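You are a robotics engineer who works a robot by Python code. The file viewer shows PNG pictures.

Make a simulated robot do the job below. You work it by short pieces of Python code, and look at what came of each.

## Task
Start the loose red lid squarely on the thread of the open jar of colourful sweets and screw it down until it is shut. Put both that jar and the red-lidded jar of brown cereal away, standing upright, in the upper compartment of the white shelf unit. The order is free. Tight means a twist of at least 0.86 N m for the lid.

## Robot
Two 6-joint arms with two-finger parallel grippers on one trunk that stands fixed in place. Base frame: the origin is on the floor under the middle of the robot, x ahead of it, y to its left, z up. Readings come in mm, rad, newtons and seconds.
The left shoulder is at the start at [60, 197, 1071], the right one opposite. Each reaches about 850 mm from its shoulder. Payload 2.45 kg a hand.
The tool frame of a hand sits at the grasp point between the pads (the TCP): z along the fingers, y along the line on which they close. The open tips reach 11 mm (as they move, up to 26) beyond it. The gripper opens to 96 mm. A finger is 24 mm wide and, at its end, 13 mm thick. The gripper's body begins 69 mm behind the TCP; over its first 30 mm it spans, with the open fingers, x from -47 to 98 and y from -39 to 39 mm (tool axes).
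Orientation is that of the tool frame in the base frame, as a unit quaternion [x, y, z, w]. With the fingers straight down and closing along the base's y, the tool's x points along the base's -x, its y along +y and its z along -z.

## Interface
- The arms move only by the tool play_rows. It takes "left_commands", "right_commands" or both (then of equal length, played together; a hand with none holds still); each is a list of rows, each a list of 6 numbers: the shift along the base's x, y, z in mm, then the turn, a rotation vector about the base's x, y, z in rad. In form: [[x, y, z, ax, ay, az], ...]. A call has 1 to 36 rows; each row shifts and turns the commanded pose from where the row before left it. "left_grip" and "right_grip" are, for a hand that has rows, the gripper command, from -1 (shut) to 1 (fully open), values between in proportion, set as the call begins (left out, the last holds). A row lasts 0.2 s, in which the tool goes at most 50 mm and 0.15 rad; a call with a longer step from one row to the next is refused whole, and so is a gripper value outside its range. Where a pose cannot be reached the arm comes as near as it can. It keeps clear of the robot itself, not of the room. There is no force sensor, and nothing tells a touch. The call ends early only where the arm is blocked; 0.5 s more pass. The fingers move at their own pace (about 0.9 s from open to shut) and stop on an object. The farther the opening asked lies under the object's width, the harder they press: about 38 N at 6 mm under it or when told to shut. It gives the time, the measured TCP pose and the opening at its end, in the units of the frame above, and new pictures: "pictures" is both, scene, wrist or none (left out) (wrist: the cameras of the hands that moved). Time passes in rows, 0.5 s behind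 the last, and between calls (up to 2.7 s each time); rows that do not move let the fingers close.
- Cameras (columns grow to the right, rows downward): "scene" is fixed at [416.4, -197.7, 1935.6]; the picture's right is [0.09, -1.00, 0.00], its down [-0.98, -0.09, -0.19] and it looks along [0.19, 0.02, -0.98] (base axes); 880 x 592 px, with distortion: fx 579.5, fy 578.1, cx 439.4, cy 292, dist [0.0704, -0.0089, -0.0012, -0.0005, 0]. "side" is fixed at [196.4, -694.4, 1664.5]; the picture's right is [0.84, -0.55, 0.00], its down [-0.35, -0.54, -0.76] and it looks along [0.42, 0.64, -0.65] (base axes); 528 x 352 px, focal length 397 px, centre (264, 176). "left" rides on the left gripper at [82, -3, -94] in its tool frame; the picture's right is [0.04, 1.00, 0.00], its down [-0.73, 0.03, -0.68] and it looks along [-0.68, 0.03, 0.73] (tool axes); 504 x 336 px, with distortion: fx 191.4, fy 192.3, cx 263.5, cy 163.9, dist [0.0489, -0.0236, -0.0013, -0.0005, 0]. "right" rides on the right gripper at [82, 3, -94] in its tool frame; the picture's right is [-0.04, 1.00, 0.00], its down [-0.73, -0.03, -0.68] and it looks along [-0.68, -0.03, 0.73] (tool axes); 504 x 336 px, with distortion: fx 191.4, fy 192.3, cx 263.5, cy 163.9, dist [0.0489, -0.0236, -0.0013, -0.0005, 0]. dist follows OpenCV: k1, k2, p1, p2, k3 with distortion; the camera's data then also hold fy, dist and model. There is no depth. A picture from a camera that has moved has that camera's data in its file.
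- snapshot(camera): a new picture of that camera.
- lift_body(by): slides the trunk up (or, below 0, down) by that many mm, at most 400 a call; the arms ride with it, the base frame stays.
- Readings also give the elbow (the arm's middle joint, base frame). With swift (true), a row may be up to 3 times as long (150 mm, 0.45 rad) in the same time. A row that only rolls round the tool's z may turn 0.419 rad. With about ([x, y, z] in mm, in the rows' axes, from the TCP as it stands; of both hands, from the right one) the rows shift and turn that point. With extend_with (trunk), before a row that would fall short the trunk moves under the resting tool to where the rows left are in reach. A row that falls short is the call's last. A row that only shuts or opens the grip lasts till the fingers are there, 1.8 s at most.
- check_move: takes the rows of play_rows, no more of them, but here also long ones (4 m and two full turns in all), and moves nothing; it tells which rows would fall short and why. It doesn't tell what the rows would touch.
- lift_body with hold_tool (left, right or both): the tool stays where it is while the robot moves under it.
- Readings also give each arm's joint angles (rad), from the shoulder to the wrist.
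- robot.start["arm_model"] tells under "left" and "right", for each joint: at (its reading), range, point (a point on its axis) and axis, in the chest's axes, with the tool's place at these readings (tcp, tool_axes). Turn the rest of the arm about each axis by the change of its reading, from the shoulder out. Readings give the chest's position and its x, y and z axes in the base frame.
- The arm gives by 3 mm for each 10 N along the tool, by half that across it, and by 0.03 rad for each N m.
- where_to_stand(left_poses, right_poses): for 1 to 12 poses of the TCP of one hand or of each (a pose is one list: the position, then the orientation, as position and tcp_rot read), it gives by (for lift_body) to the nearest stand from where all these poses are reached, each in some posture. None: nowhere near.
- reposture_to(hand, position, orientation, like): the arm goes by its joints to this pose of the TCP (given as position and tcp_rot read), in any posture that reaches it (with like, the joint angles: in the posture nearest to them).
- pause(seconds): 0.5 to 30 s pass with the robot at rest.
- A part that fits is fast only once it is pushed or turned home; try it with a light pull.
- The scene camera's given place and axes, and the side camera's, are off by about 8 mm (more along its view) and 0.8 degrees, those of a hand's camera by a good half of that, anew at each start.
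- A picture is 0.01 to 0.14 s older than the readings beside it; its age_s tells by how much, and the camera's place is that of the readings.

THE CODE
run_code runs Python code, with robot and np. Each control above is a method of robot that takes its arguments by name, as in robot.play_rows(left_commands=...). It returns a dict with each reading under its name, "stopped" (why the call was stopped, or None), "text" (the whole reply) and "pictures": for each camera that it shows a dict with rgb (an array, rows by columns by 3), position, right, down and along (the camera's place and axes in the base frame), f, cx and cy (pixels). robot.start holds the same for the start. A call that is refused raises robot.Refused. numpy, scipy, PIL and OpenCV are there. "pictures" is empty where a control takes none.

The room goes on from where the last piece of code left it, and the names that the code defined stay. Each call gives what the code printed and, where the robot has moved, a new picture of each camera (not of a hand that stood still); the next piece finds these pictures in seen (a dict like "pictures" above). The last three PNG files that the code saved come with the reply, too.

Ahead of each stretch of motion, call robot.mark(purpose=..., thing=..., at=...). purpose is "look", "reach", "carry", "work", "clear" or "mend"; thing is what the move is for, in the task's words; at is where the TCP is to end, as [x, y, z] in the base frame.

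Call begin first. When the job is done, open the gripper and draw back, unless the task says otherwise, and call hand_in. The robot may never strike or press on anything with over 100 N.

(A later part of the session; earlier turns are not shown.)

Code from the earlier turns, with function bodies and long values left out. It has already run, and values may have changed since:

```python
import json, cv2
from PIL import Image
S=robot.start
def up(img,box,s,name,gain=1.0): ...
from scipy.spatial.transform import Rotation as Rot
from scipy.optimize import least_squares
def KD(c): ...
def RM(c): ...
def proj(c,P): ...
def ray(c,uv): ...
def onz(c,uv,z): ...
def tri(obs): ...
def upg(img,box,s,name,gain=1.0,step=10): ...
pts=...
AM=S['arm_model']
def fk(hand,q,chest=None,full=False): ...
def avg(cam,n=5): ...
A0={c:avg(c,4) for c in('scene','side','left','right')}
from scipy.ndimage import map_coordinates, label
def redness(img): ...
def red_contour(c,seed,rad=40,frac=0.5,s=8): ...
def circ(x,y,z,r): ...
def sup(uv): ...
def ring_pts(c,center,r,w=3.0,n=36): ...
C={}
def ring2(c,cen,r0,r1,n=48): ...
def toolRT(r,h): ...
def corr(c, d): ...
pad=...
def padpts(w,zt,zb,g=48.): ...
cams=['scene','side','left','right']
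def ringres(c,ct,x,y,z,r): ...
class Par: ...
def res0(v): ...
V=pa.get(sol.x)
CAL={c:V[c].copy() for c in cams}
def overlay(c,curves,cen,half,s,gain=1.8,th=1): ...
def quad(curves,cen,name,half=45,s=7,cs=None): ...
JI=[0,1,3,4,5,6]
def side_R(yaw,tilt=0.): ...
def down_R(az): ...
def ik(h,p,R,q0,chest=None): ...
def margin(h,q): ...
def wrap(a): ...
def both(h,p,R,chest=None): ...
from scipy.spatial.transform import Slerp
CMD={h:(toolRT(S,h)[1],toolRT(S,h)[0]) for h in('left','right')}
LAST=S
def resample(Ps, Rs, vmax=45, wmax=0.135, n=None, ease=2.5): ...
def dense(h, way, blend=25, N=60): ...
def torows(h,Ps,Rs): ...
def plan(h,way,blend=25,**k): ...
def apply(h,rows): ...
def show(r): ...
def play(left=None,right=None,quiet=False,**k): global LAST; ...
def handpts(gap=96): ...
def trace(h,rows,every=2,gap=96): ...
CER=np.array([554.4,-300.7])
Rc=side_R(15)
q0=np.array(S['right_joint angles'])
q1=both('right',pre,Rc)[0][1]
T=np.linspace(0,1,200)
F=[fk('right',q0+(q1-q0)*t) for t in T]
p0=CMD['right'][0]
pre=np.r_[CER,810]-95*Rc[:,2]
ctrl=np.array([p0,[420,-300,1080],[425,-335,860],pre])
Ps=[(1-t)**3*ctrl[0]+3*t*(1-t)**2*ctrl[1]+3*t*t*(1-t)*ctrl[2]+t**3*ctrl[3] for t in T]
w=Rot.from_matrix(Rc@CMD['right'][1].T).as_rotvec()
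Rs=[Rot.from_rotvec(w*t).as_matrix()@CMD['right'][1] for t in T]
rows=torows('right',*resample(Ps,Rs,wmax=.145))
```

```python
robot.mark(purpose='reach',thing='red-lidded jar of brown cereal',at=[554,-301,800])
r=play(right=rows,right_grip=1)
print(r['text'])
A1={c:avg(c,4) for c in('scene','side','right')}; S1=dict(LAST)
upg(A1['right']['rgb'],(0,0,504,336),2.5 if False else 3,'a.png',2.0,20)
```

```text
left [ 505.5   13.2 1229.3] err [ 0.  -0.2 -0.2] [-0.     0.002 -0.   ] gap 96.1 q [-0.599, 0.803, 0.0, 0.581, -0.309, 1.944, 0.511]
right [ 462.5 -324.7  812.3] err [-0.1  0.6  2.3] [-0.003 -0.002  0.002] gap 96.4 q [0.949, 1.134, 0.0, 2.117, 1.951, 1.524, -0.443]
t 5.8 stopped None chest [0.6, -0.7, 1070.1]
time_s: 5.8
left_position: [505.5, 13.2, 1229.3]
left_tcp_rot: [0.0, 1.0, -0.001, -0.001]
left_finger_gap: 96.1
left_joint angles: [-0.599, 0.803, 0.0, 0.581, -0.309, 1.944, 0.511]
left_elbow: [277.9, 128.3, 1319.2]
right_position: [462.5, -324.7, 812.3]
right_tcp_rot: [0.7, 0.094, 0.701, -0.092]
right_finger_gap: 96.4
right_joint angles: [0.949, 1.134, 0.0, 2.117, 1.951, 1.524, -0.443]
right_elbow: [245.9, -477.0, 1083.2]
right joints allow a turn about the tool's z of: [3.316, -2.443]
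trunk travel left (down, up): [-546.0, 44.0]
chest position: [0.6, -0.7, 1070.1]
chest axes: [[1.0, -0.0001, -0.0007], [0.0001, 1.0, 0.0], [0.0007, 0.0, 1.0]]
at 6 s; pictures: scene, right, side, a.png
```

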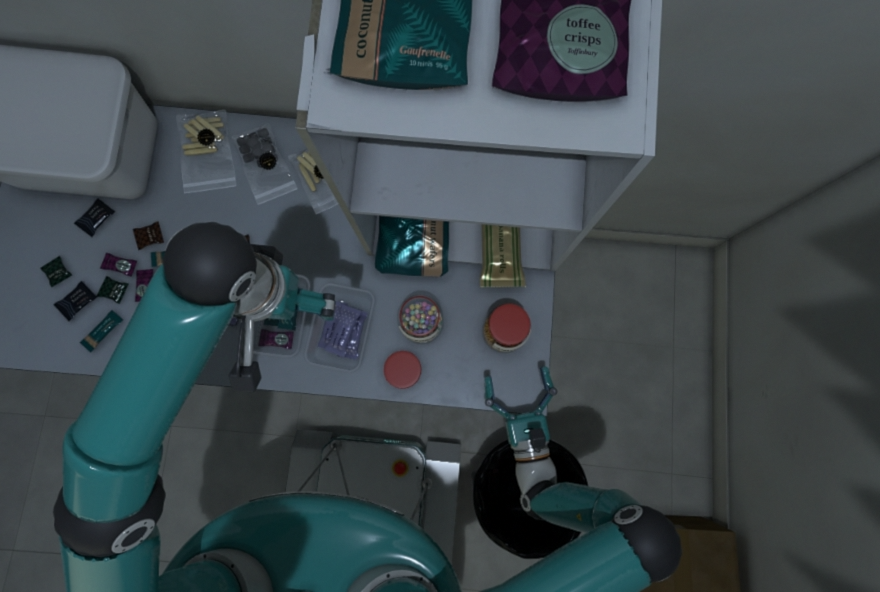

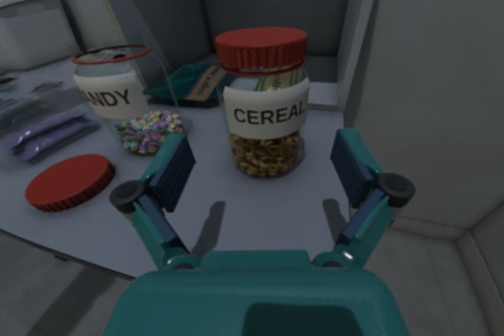

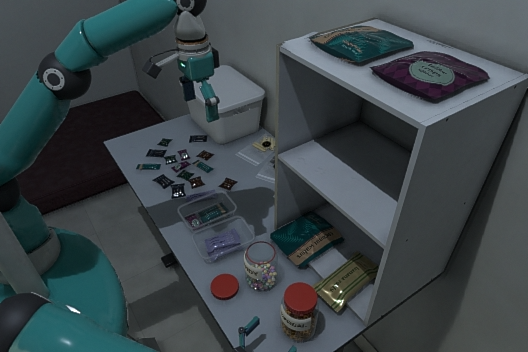

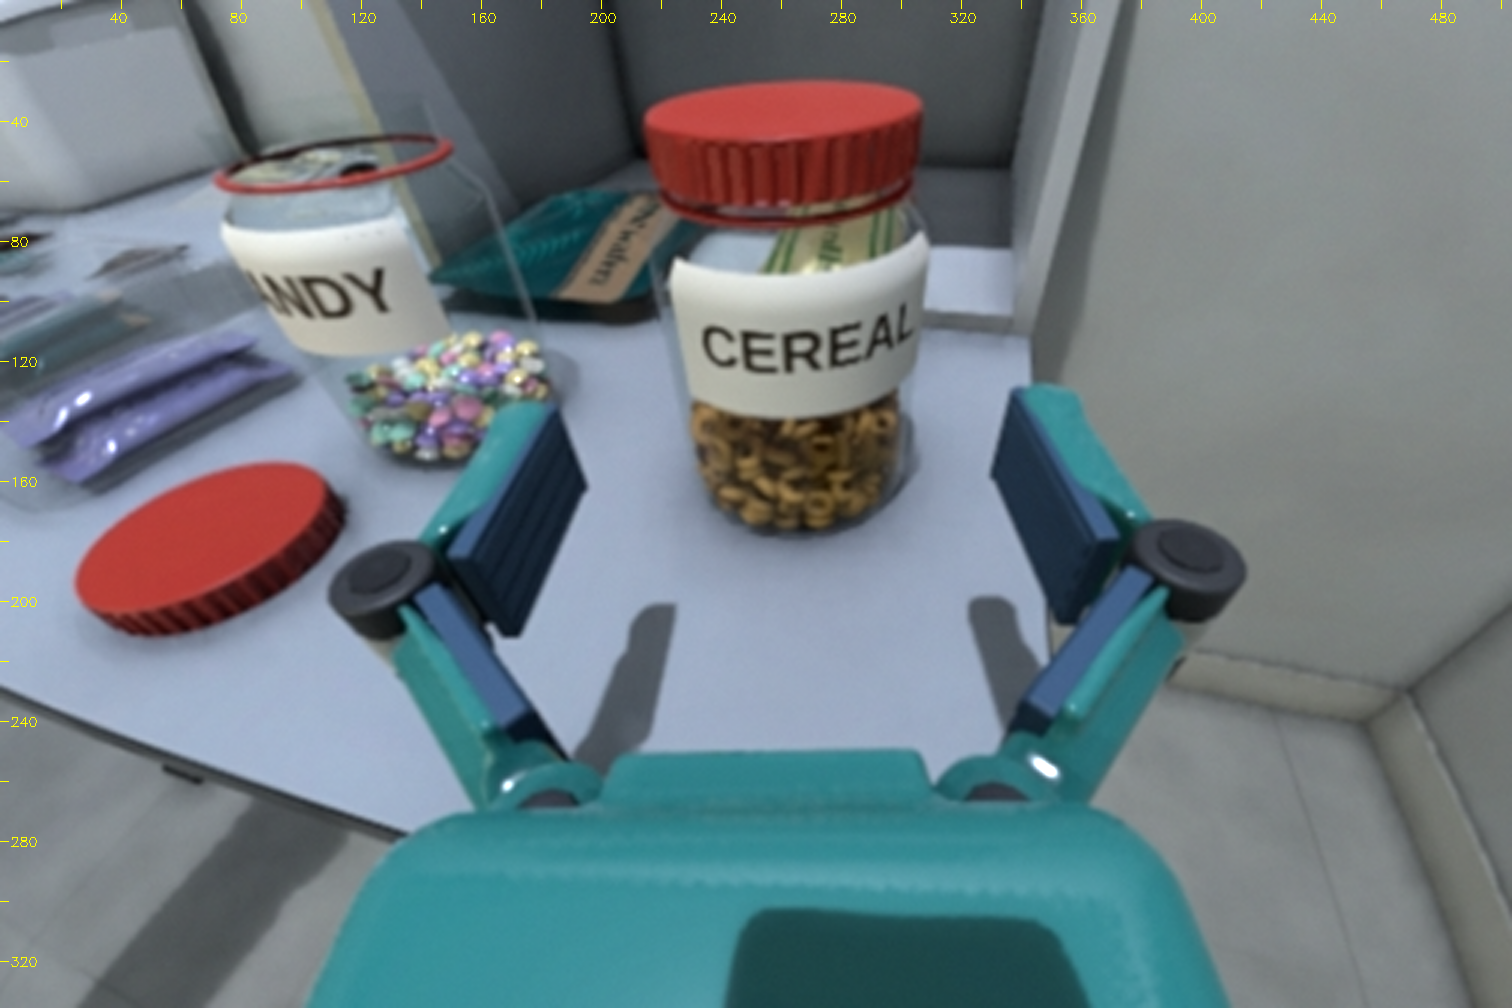

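```python
c1=corr(A1['right'],CAL['right'])
x,y=CER
t1=overlay(c1,[circ(x,y,855.3,38.5),circ(x,y,836,38.5),circ(x,y,810,45),circ(x,y,770,45),circ(x,y,726,40)],[x,y,800],90,6,2.0)
Image.fromarray(t1).save('a.png')
x,y=558.6,-130.6
t2=overlay(c1,[circ(x,y,838.5,36.4),circ(x,y,810,43.5),circ(x,y,770,43.5),circ(x,y,726,40),circ(458.5,-100.2,741,38.5),circ(458.5,-100.2,726,38.5)],[510,-120,765],100,6,2.0)
Image.fromarray(t2).save('b.png')
R,t=toolRT(S1,'right')
sc=corr(A1['scene'],CAL['scene'])
t3=overlay(sc,[padpts(0,11,-32)@R.T+t,np.array([[0,0,-222.3],[82,0,-94],[0,0,-69],[0,62.5,-34],[0,-62.5,-34]])@R.T+t,circ(*CER,855.3,38.5)[::3]],t-R[:,2]*50,110,5,2.0,2)
Image.fromarray(t3).save('c.png')
```

```text
at 6 s; pictures: a.png, b.png, c.png
```

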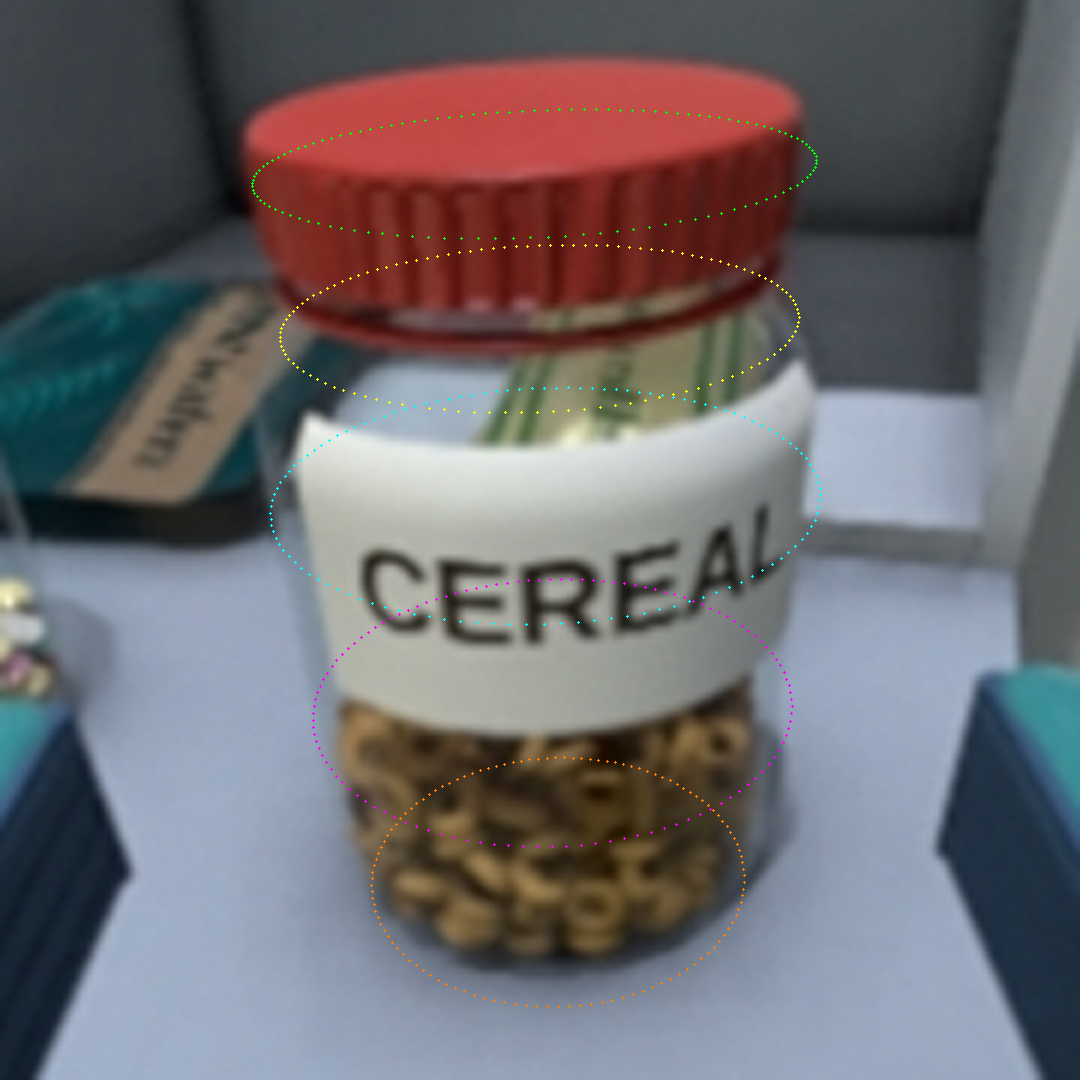

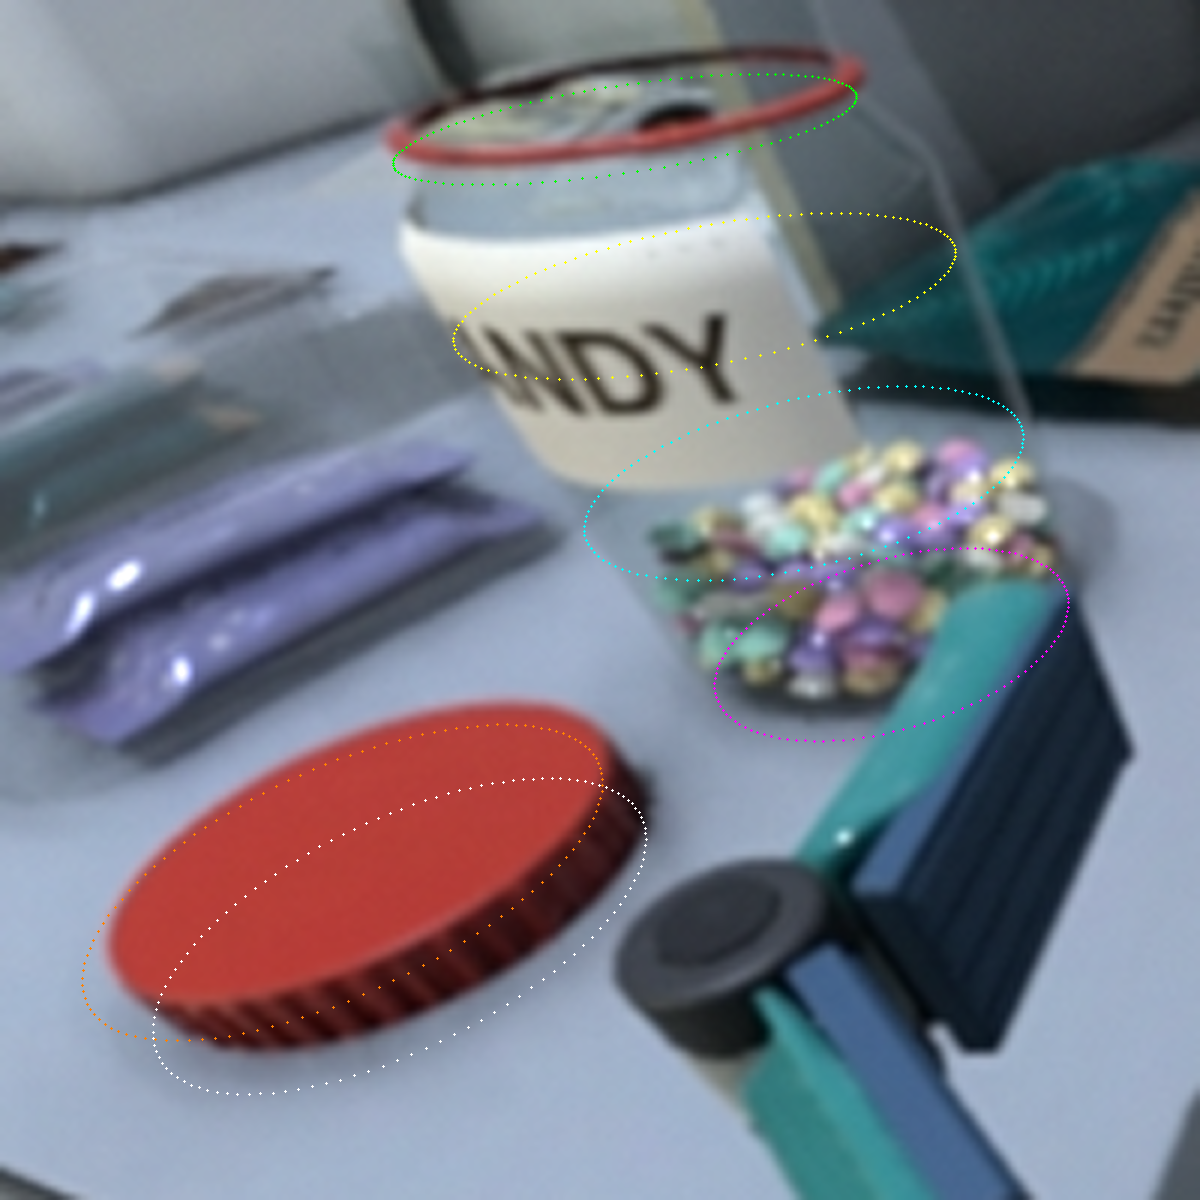

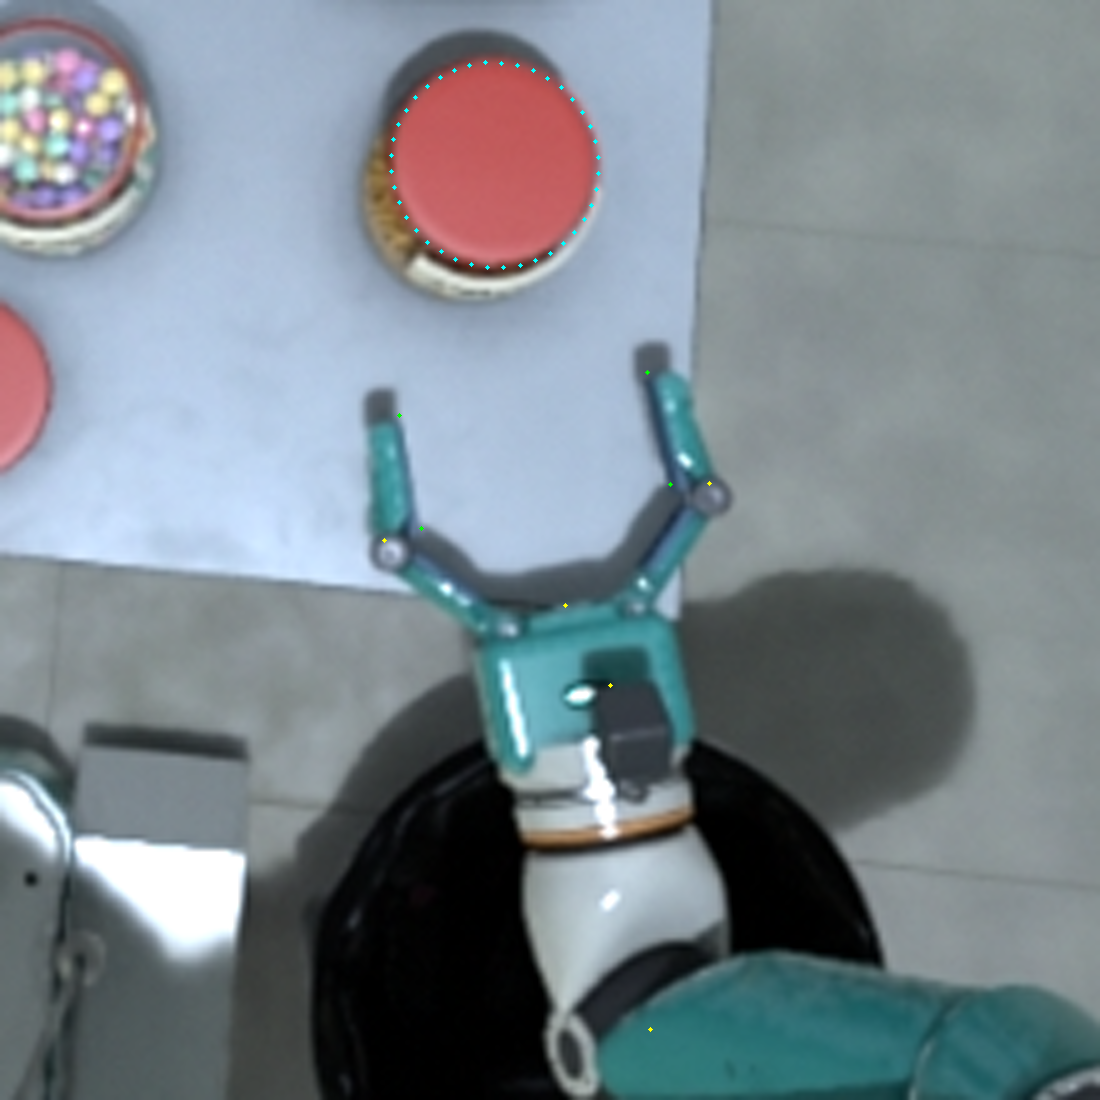

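```python
A1['right']=avg('right',12)
def enh(img,box,s,name,lo=None,hi=None,step=10):
    x0,y0,x1,y1=box; c=img[y0:y1,x0:x1].astype(float)
    lo=np.percentile(c,2) if lo is None else lo; hi=np.percentile(c,90) if hi is None else hi
    upg(np.clip((img-lo)/(hi-lo)*255,0,255).astype(np.float32),box,s,name,1.0,step)
enh(A1['right']['rgb'],(50,10,200,110),9,'a.png',25,95)
enh(A1['right']['rgb'],(195,15,335,195),7,'b.png',10,120)
enh(A1['side']['rgb'],(200,225,330,350),9,'c.png',50,130)
```

```text
at 6 s; pictures: a.png, b.png, c.png
```

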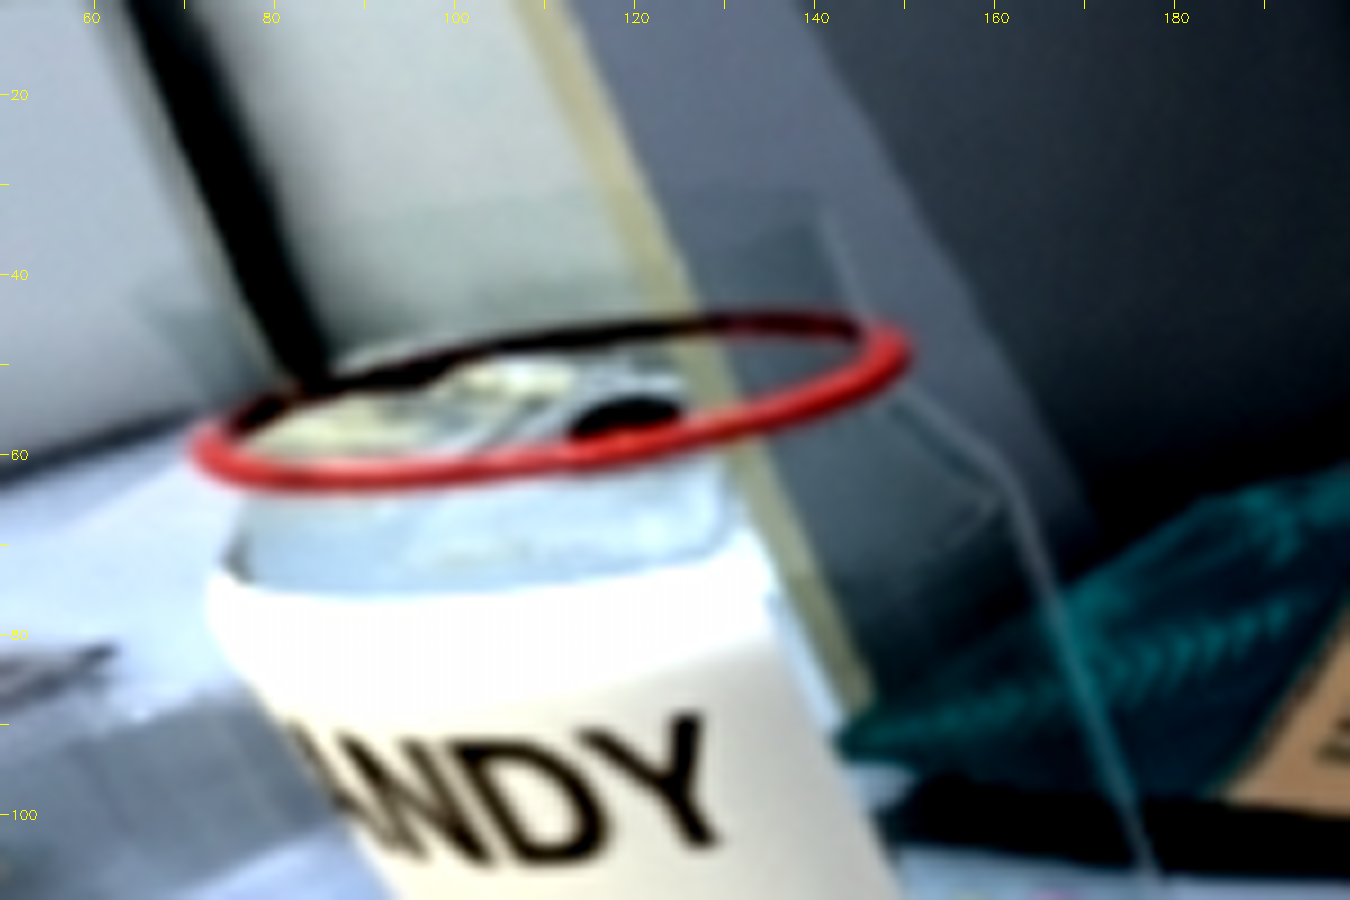

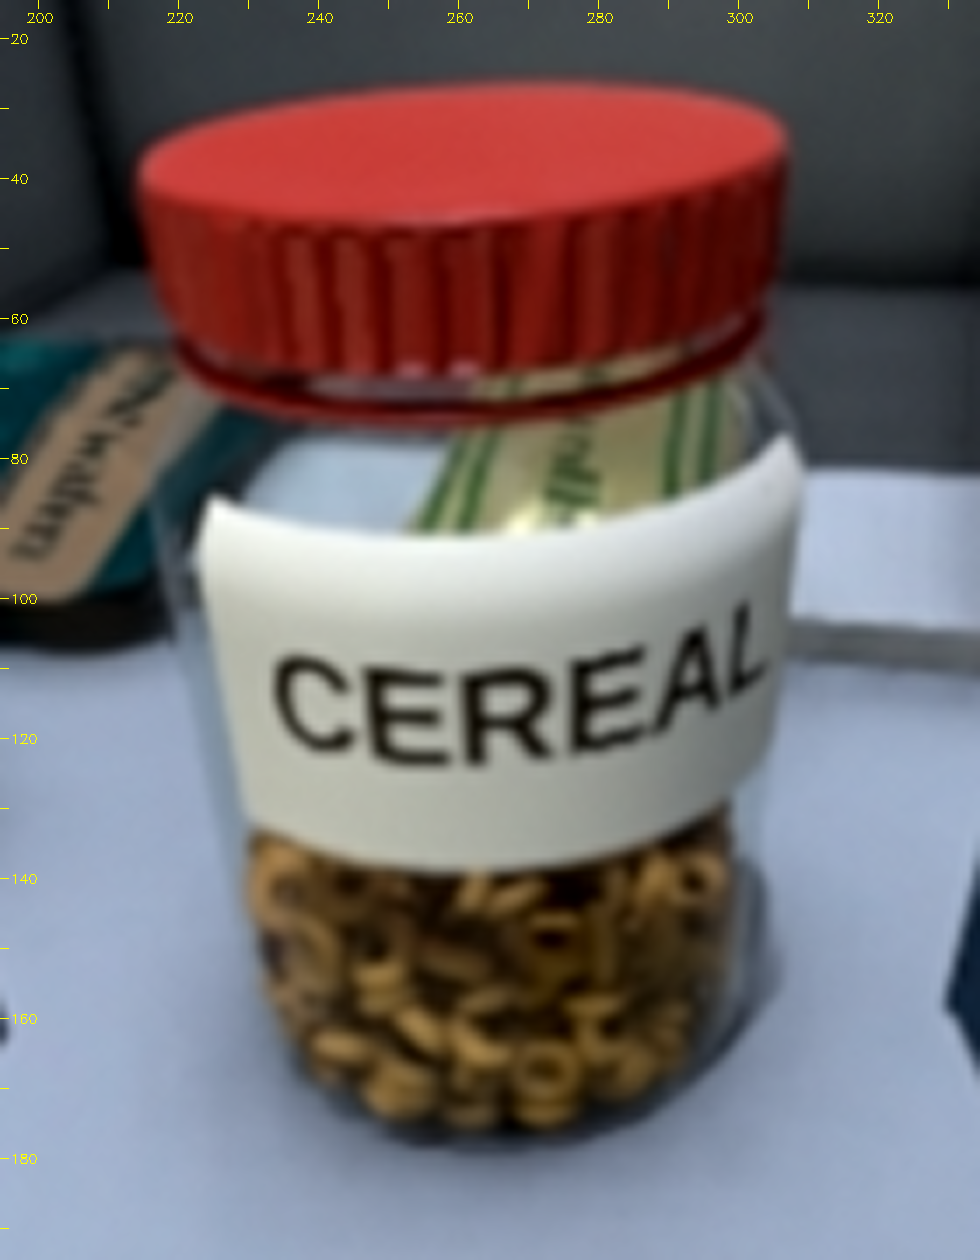

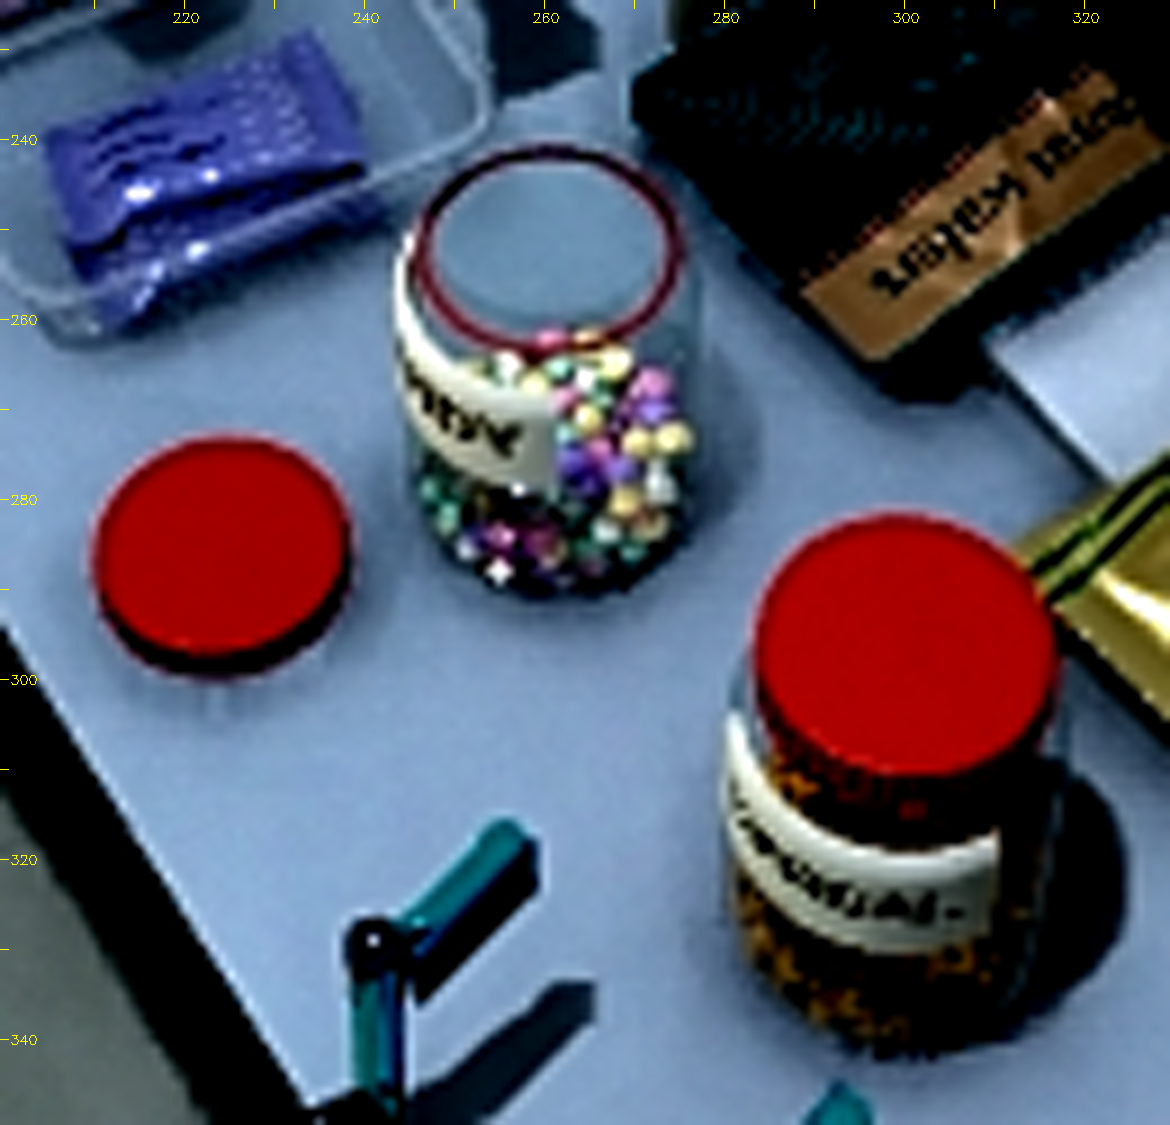

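```python
def crop2px(P,o,s): return np.array(P,float)/s-.5+o
def curve_dist(uv,q):
    # signed distance of points q to closed polyline uv (outside positive)
    a=uv;b=np.roll(uv,-1,0);d=b-a;L=(d**2).sum(1)+1e-12
    t=np.clip(((q[:,None]-a)*d).sum(2)/L,0,1);e=q[:,None]-(a+t[...,None]*d);D=np.linalg.norm(e,axis=2);i=D.argmin(1);k=np.arange(len(q))
    area=(a[:,0]*b[:,1]-a[:,1]*b[:,0]).sum()
    return D[k,i]*np.sign(-(d[i,0]*e[k,i,1]-d[i,1]*e[k,i,0])*area)
def hull(uv): return uv[cv2.convexHull(uv.astype(np.float32),returnPoints=False)[:,0]]
def dark_contour(c,seed,rad,s=6,n=48):
    G=c['rgb'][...,1]; x,y=seed;H,W=G.shape
    x0,y0,x1,y1=max(0,int(x-rad)),max(0,int(y-rad)),min(W,int(x+rad)),min(H,int(y+rad))
    U=cv2.resize(G[y0:y1,x0:x1].astype(np.float32),None,fx=s,fy=s,interpolation=cv2.INTER_CUBIC)
    sx,sy=int((x-x0+.5)*s),int((y-y0+.5)*s); v=np.median(U[sy-3*s:sy+3*s,sx-3*s:sx+3*s]); bg=np.percentile(U,80)
    m=U<(v+bg)/2; L,_=label(m); m=(L==L[sy,sx]).astype(np.uint8)
    k=max(cv2.findContours(m,cv2.RETR_EXTERNAL,cv2.CHAIN_APPROX_NONE)[0],key=len)[:,0,:].astype(float)
    k=(k+.5)/s-.5+[x0,y0]; k=k[::max(1,len(k)//n)]
    return k[(k[:,1]>1)&(k[:,0]>1)]
VIEW={'scene':(A0['scene'],'scene'),'side':(A0['side'],'side'),'L0':(A0['left'],'left'),'R0':(A0['right'],'right'),'R1':(A1['right'],'right')}
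OBS=[] # (view, kind, object, points, sigma)
lidR1=dark_contour(A1['right'],(68,182),60); lidR1=lidR1[lidR1[:,0]<111]
OBS+=[('R1','sil','lid',lidR1,1.),('scene','sil','lid',dark_contour(A0['scene'],(402,369),30,n=24),1.),('side','sil','lid',dark_contour(A0['side'],(224,286),19,n=24),1.),('R0','sil','lid',dark_contour(A0['right'],(335,43),22,n=24),1.),('L0','sil','lid',dark_contour(A0['left'],(213,6),22,n=24),1.)]
o7=(195,15)
OBS+=[('R1','top','cer',crop2px([(138,178),(170,135),(250,105),(400,84),(550,79),(680,90),(760,113),(788,145)],o7,7),.7),
      ('R1','bot','cer',crop2px([(175,330),(230,358),(320,375),(420,377),(520,372),(620,355),(710,330),(765,298)],o7,7),.7),
      ('side','top','cer',crop2px([(754,640),(775,570),(830,527),(900,512),(975,528),(1035,575),(1058,645),(1030,720),(965,763),(900,772),(820,752),(770,700)],(200,225),9),.7)]
ct=red_contour(A1['scene'],(509,323),frac=.6); OBS+=[('scene','sil','cer',ct[::len(ct)//24],1.)]
OBS+=[('R1','top','rim',crop2px([(212,452),(260,473),(340,478),(450,471),(560,458),(680,437),(790,407),(865,375),(892,348),(840,325),(760,321),(650,329),(530,343),(400,370),(300,395),(240,422)],(50,10),9),.6)]
for c,vw in(('scene','scene'),('side','side'),('left','L0'),('right','R0')): OBS+=[(vw,'top','rim',C['rim',c][::2],1.)]
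PT={k:{{'left':'L0','right':'R0'}.get(c,c):uv for c,uv in pts[k].items()} for k in['midL','midR','topR','topL','botR','banL','banR']}
PT['botR']['R1']=(343,112)
PT['tabR']={'scene':(547.3,411.5),'R0':(221.3,17.8)}
TOOLOBS=[(S,'left','scene','wr',(208.5,265.5)),(S,'right','scene','wr',(573.5,409)),(S,'right','side','wr',(224.5,50.5)),
 (S,'left','scene','k-',(328,304)),(S,'right','scene','k+',(477,399.5)),(S,'right','side','k-',(256,197.5))]
u=proj(sc,t-R[:,2]*50)[0].astype(int)-110
TOOLOBS+=[(S1,'right','scene','c-',tuple(crop2px((392,551),u,5))),(S1,'right','scene','c+',tuple(crop2px((711,496),u,5))),(S1,'right','side','c-',tuple(crop2px((373,937),(200,225),9)))]
STATE={'L0':S,'R0':S,'R1':S1}
INIT=dict(lid=[460,-100,745,38.5,730],cer=[556,-301,862,38.5,844],rim=[559,-131,843,36.4,0],pad=V['pad'],kn=[62.5,-36,13],wz=222.3)
for k in PT: INIT[k]=tri([(corr(VIEW[vw][0],CAL[VIEW[vw][1]]),np.array(uv)) for vw,uv in PT[k].items()])[0]
def getcams(v):
    cc={}
    for vw,(c,k) in VIEW.items():
        c=corr(c,v[k])
        if vw in STATE: c=corr(c,v['e'+vw])
        cc[vw]=c
    return cc
EXTRA=[]
def res1(v):
    cc=getcams(v);r=[]
    for c in cams:
        sp,sa=((5,5,8),.010) if c in('scene','side') else ((3,3,3),.006)
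        r+=list(v[c][:3]/sp)+list(v[c][3:]/sa)
    for vw in STATE: r+=list(v['e'+vw][:3]/1.)+list(v['e'+vw][3:]/.002)
    for k in PT:
        for vw,uv in PT[k].items(): r+=list((proj(cc[vw],v[k])[0]-uv)/.8)
    for vw,kind,k,q,sg in OBS:
        x,y,z,rr,zb=v[k]
        uv=hull(proj(cc[vw],np.r_[circ(x,y,z-1,rr),circ(x,y,z,rr-1),circ(x,y,zb,rr)][::2])) if kind=='sil' else proj(cc[vw],circ(x,y,z if kind=='top' else zb,rr-(.5 if kind=='top' and k!='rim' else 0))[::2])
        r+=list(curve_dist(uv,q)/sg)
    for h in('left','right'):
        R,t=toolRT(S,h); r+=list(((proj(corr(A0[h],v[h]),padpts(*v['pad'])@R.T+t)-pad[h])/.7).ravel())
    r+=[(v['pad'][1]-11)/1.,(v['pad'][0]-11.5)/1.,(v['wz'][0]-222.5)/2,(v['kn'][2]-13)/2,v['rim'][4]]
    a,b,c_=v['kn']; tp={'wr':[0,0,-v['wz'][0]],'k-':[0,-a,b],'k+':[0,a,b],'c-':[c_,-a,b],'c+':[c_,a,b]}
    for st,h,c,k,uv in TOOLOBS:
        R,t=toolRT(st,h); r+=list((proj(cc[c],R@tp[k]+t)[0]-uv)/1.0)
    r+=[(v['midL'][2]-v['midR'][2])/1,(v['topL'][2]-v['topR'][2])/1]+list((v['topR'][:2]-v['botR'][:2])/2)+[(v['topL'][1]-v['midL'][1])/2,(v['botR'][2]-v['lid'][4])/1.,(v['tabR'][2]-v['lid'][4])/1.]
    for f in EXTRA: r+=list(f(v,cc))
    return np.array(r)
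def solve():
    global V,CCs,CAL
    pa=Par()
    for c in cams: pa.add(c,CAL[c])
    for vw in STATE: pa.add('e'+vw,V.get('e'+vw,np.zeros(6)))
    for k in INIT: pa.add(k,INIT[k])
    x0=np.array(pa.x)
    sol=least_squares(lambda x:res1(pa.get(x0+x-1)),np.ones(len(x0)),loss='soft_l1',f_scale=1.5,x_scale='jac',diff_step=1e-5,max_nfev=25)
    V=pa.get(sol.x+x0-1); sd=pa.get(np.sqrt(np.diag(np.linalg.pinv(sol.jac.T@sol.jac))))
    for k in V: print(k,V[k],'+-',sd[k])
    print(sol.cost,len(sol.fun),np.sort(np.abs(sol.fun))[-10:])
    CAL={c:V[c].copy() for c in cams}; CCs=getcams(V)
    for k in INIT: INIT[k]=V[k].copy()
import time;t0=time.time();solve();print(time.time()-t0)
```

```text
scene [-3.634  3.387  4.514 -0.012 -0.01   0.007] +- [1.231 1.295 2.13  0.002 0.002 0.003]
side [1.328 1.714 9.588 0.004 0.006 0.018] +- [2.05  2.388 2.928 0.003 0.003 0.003]
left [ 6.023  5.066  0.723 -0.002  0.    -0.003] +- [0.514 0.902 0.865 0.003 0.004 0.002]
right [ 1.34   1.382  4.043  0.004  0.    -0.002] +- [0.396 0.86  0.859 0.003 0.003 0.002]
eL0 [-0.064  0.639  0.276 -0.001  0.    -0.001] +- [0.911 1.03  0.969 0.002 0.002 0.002]
eR0 [ 0.046 -0.002 -0.108 -0.     0.001  0.   ] +- [0.924 0.926 0.949 0.002 0.002 0.002]
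eR1 [ 0.477  0.609 -0.772 -0.    -0.001  0.001] +- [0.814 1.032 1.024 0.002 0.002 0.002]
lid [ 461.253 -100.455  743.087   39.113  729.484] +- [1.067 0.995 1.578 0.288 1.568]
cer [ 556.043 -298.999  860.71    38.821  846.491] +- [1.101 0.807 1.191 0.29  1.199]
rim [ 559.922 -130.599  841.421   36.12     0.   ] +- [1.074 0.858 1.29  0.236 1.   ]
pad [ 10.72    9.331 -33.03 ] +- [0.168 1.068 1.088]
kn [ 62.274 -36.831  12.635] +- [0.82  1.351 1.856]
wz [222.727] +- [1.576]
midL [ 693.979  -13.883 1028.39 ] +- [1.782 1.358 2.159]
midR [ 695.961 -386.412 1028.736] +- [1.746 1.573 2.116]
topR [ 695.617 -399.005 1320.076] +- [1.487 1.208 2.147]
topL [ 696.347  -13.379 1319.407] +- [1.617 1.309 2.374]
botR [ 695.987 -398.322  729.601] +- [1.724 1.257 1.689]
banL [ 643.001 -243.372  757.51 ] +- [2.562 1.607 5.691]
banR [ 650.756 -336.749  753.497] +- [1.958 1.505 3.673]
tabR [ 399.356 -399.136  729.39 ] +- [2.968 1.886 1.861]
71.46546574695743 429 [1.689 1.827 1.849 2.003 2.008 2.085 2.106 2.363 3.101 3.342]
18.85452961921692
at 6 s; pictures: none, as the robot has not moved
```

```python
def tang(c,uv,axis):
    d=ray(c,uv);o=c['position'];h=d[:,:2]/np.linalg.norm(d[:,:2],axis=1)[:,None];e=np.array(axis[:2])-o[:2]
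    s=h@e;lat=h[:,0]*e[1]-h[:,1]*e[0]; z=o[2]+s*d[:,2]/np.linalg.norm(d[:,:2],axis=1); return np.c_[lat,z]
c=CCs['R1']
print('cer',tang(c,crop2px([(152,500),(172,630),(210,830),(806,470),(788,640),(765,800)],o7,7),V['cer']))
print('sw',tang(c,crop2px([(1018,475),(1088,680),(1158,870),(205,600),(285,720),(400,890)],(50,10),9),V['rim']))
print('neck',tang(c,crop2px([(825,200),(860,290),(130,292),(180,385)],(50,10),9),V['rim']))
x,y=V['cer'][:2]
Image.fromarray(overlay(c,[circ(x,y,860.7,38.8),circ(x,y,846.5,38.8),circ(x,y,820,44),circ(x,y,780,44),circ(x,y,740,44)],[x,y,800],90,6,2.3)).save('a.png')
x,y=V['rim'][:2]
Image.fromarray(overlay(c,[circ(x,y,841.4,36.1),circ(x,y,858,35),circ(x,y,820,44),circ(x,y,780,44),circ(*V['lid'][:4]),circ(*V['lid'][[0,1,4,3]])],[510,-120,775],105,6,2.3)).save('b.png')
```

```text
cer [[-43.47  824.747]
 [-44.394 807.139]
 [-44.957 774.366]
 [ 44.822 824.862]
 [ 45.269 801.66 ]
 [ 44.82  775.28 ]]
sw [[ 44.916 825.755]
 [ 44.271 798.979]
 [ 44.295 769.904]
 [-44.261 828.338]
 [-44.246 814.694]
 [-44.215 793.154]]
neck [[ 34.848 856.936]
 [ 34.824 847.687]
 [-34.549 857.024]
 [-35.051 848.233]]
at 6 s; pictures: a.png, b.png
```

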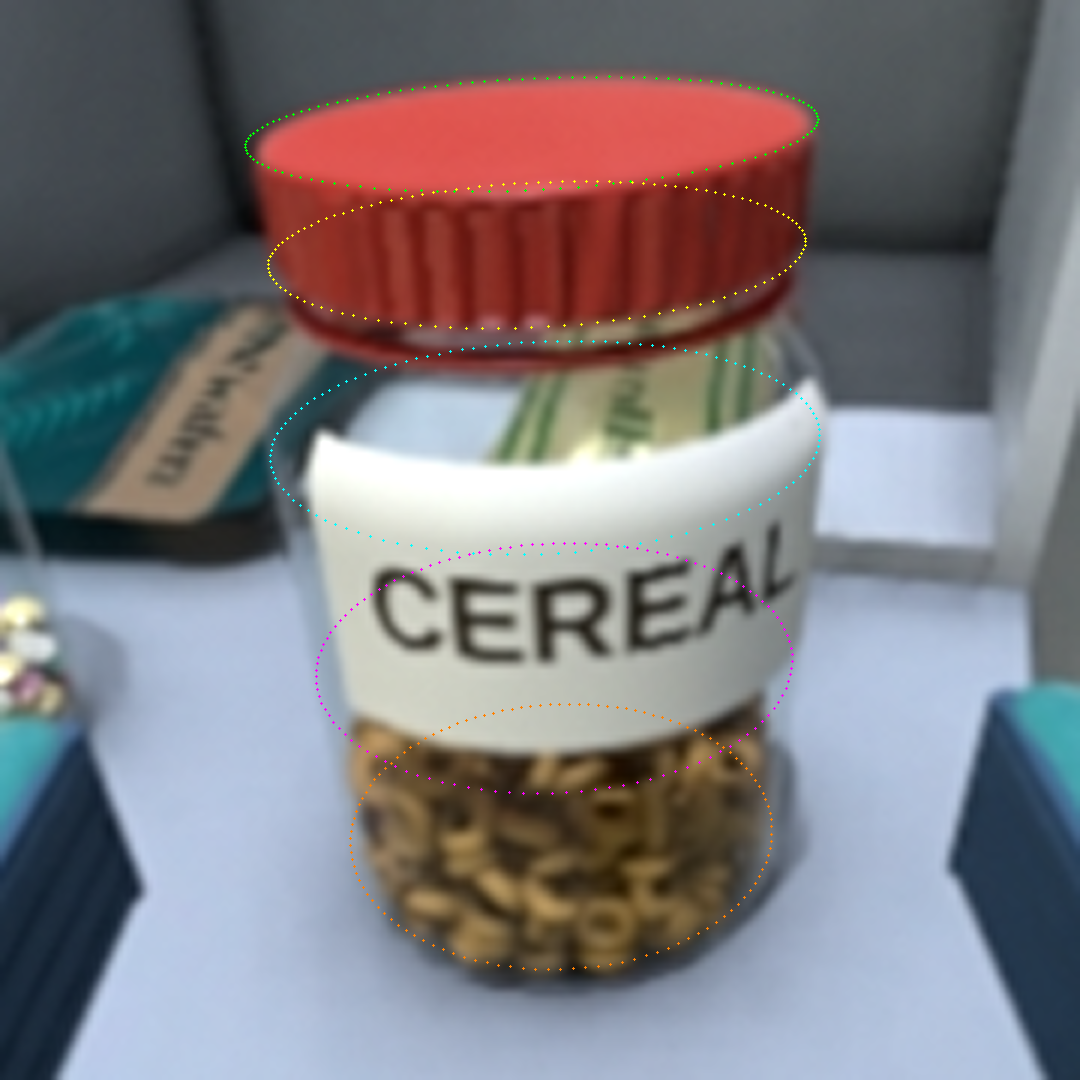

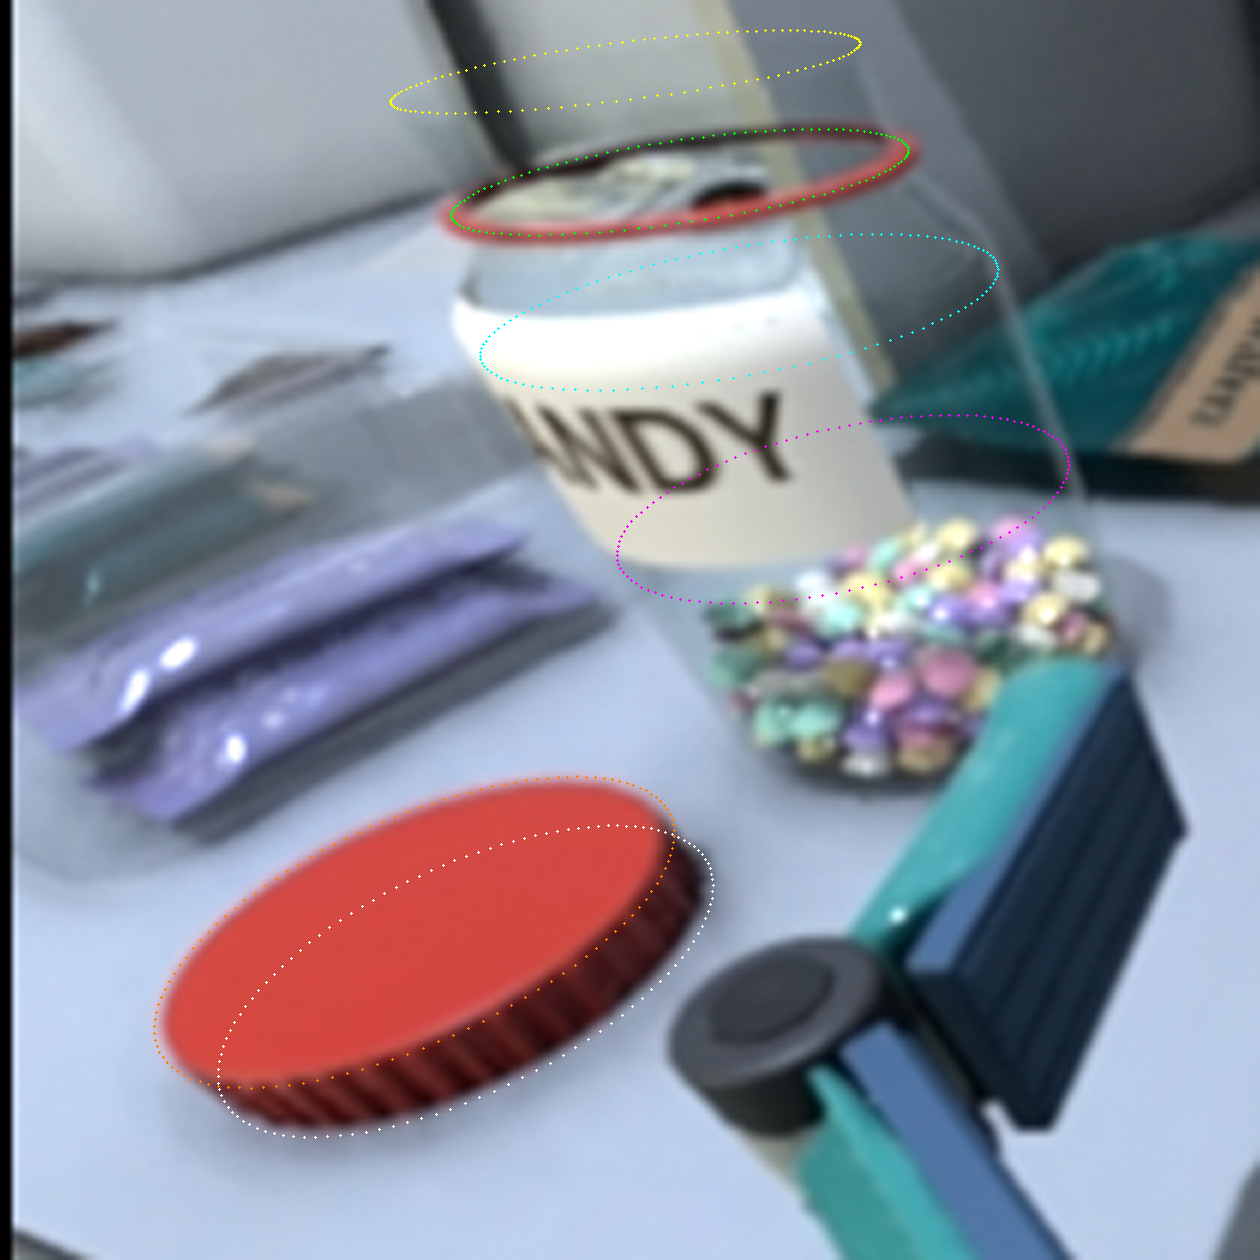

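```python
def to_tool(c_cal_only,c_true,st,h,P):
    # base point, as fitted with c_true, in the tool frame of that view
    R,t=toolRT(st,h); q=(np.array(P)-c_true['position'])@RM(c_true).T
    return (q@RM(c_cal_only)+c_cal_only['position']-t)@R
cc0=corr(A1['right'],CAL['right'])
e=to_tool(cc0,CCs['R1'],S1,'right',[*V['cer'][:2],796]);print(e)
R,t=toolRT(S1,'right'); d=R@e; print(d)
g=CMD['right'][0]+d+Rc[:,2]*3; print(g)
rows=plan('right',[(g-Rc[:,2]*55,Rc),(g,Rc)],blend=12,vmax=18); print(len(rows))
robot.mark(purpose='reach',thing='red-lidded jar of brown cereal',at=g.round().tolist())
r=play(right=rows)
A2={c:avg(c,3) for c in('scene','side','right')}; S2=dict(LAST)
upg(A2['right']['rgb'],(80,0,440,300),4,'a.png',2.0,20)
upg(A2['scene']['rgb'],(450,280,580,420),7,'b.png',1.8,20)
```

```text
[-16.415  -0.818  97.992]
[ 94.413  26.316 -16.316]
[ 559.948 -298.196  793.684]
9
left [ 505.6   13.2 1229.3] err [ 0.1 -0.2 -0.2] [-0.     0.002 -0.   ] gap 96.1 q [-0.599, 0.803, 0.0, 0.581, -0.309, 1.944, 0.511]
right [ 559.6 -297.3  796.3] err [-0.3  0.9  2.6] [ 0.    -0.003 -0.001] gap 96.4 q [0.703, 1.223, 0.0, 1.876, 2.187, 1.459, -0.305]
t 7.8 stopped None chest [0.6, -0.7, 1070.1]
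at 8 s; pictures: scene, right, side, a.png, b.png
```

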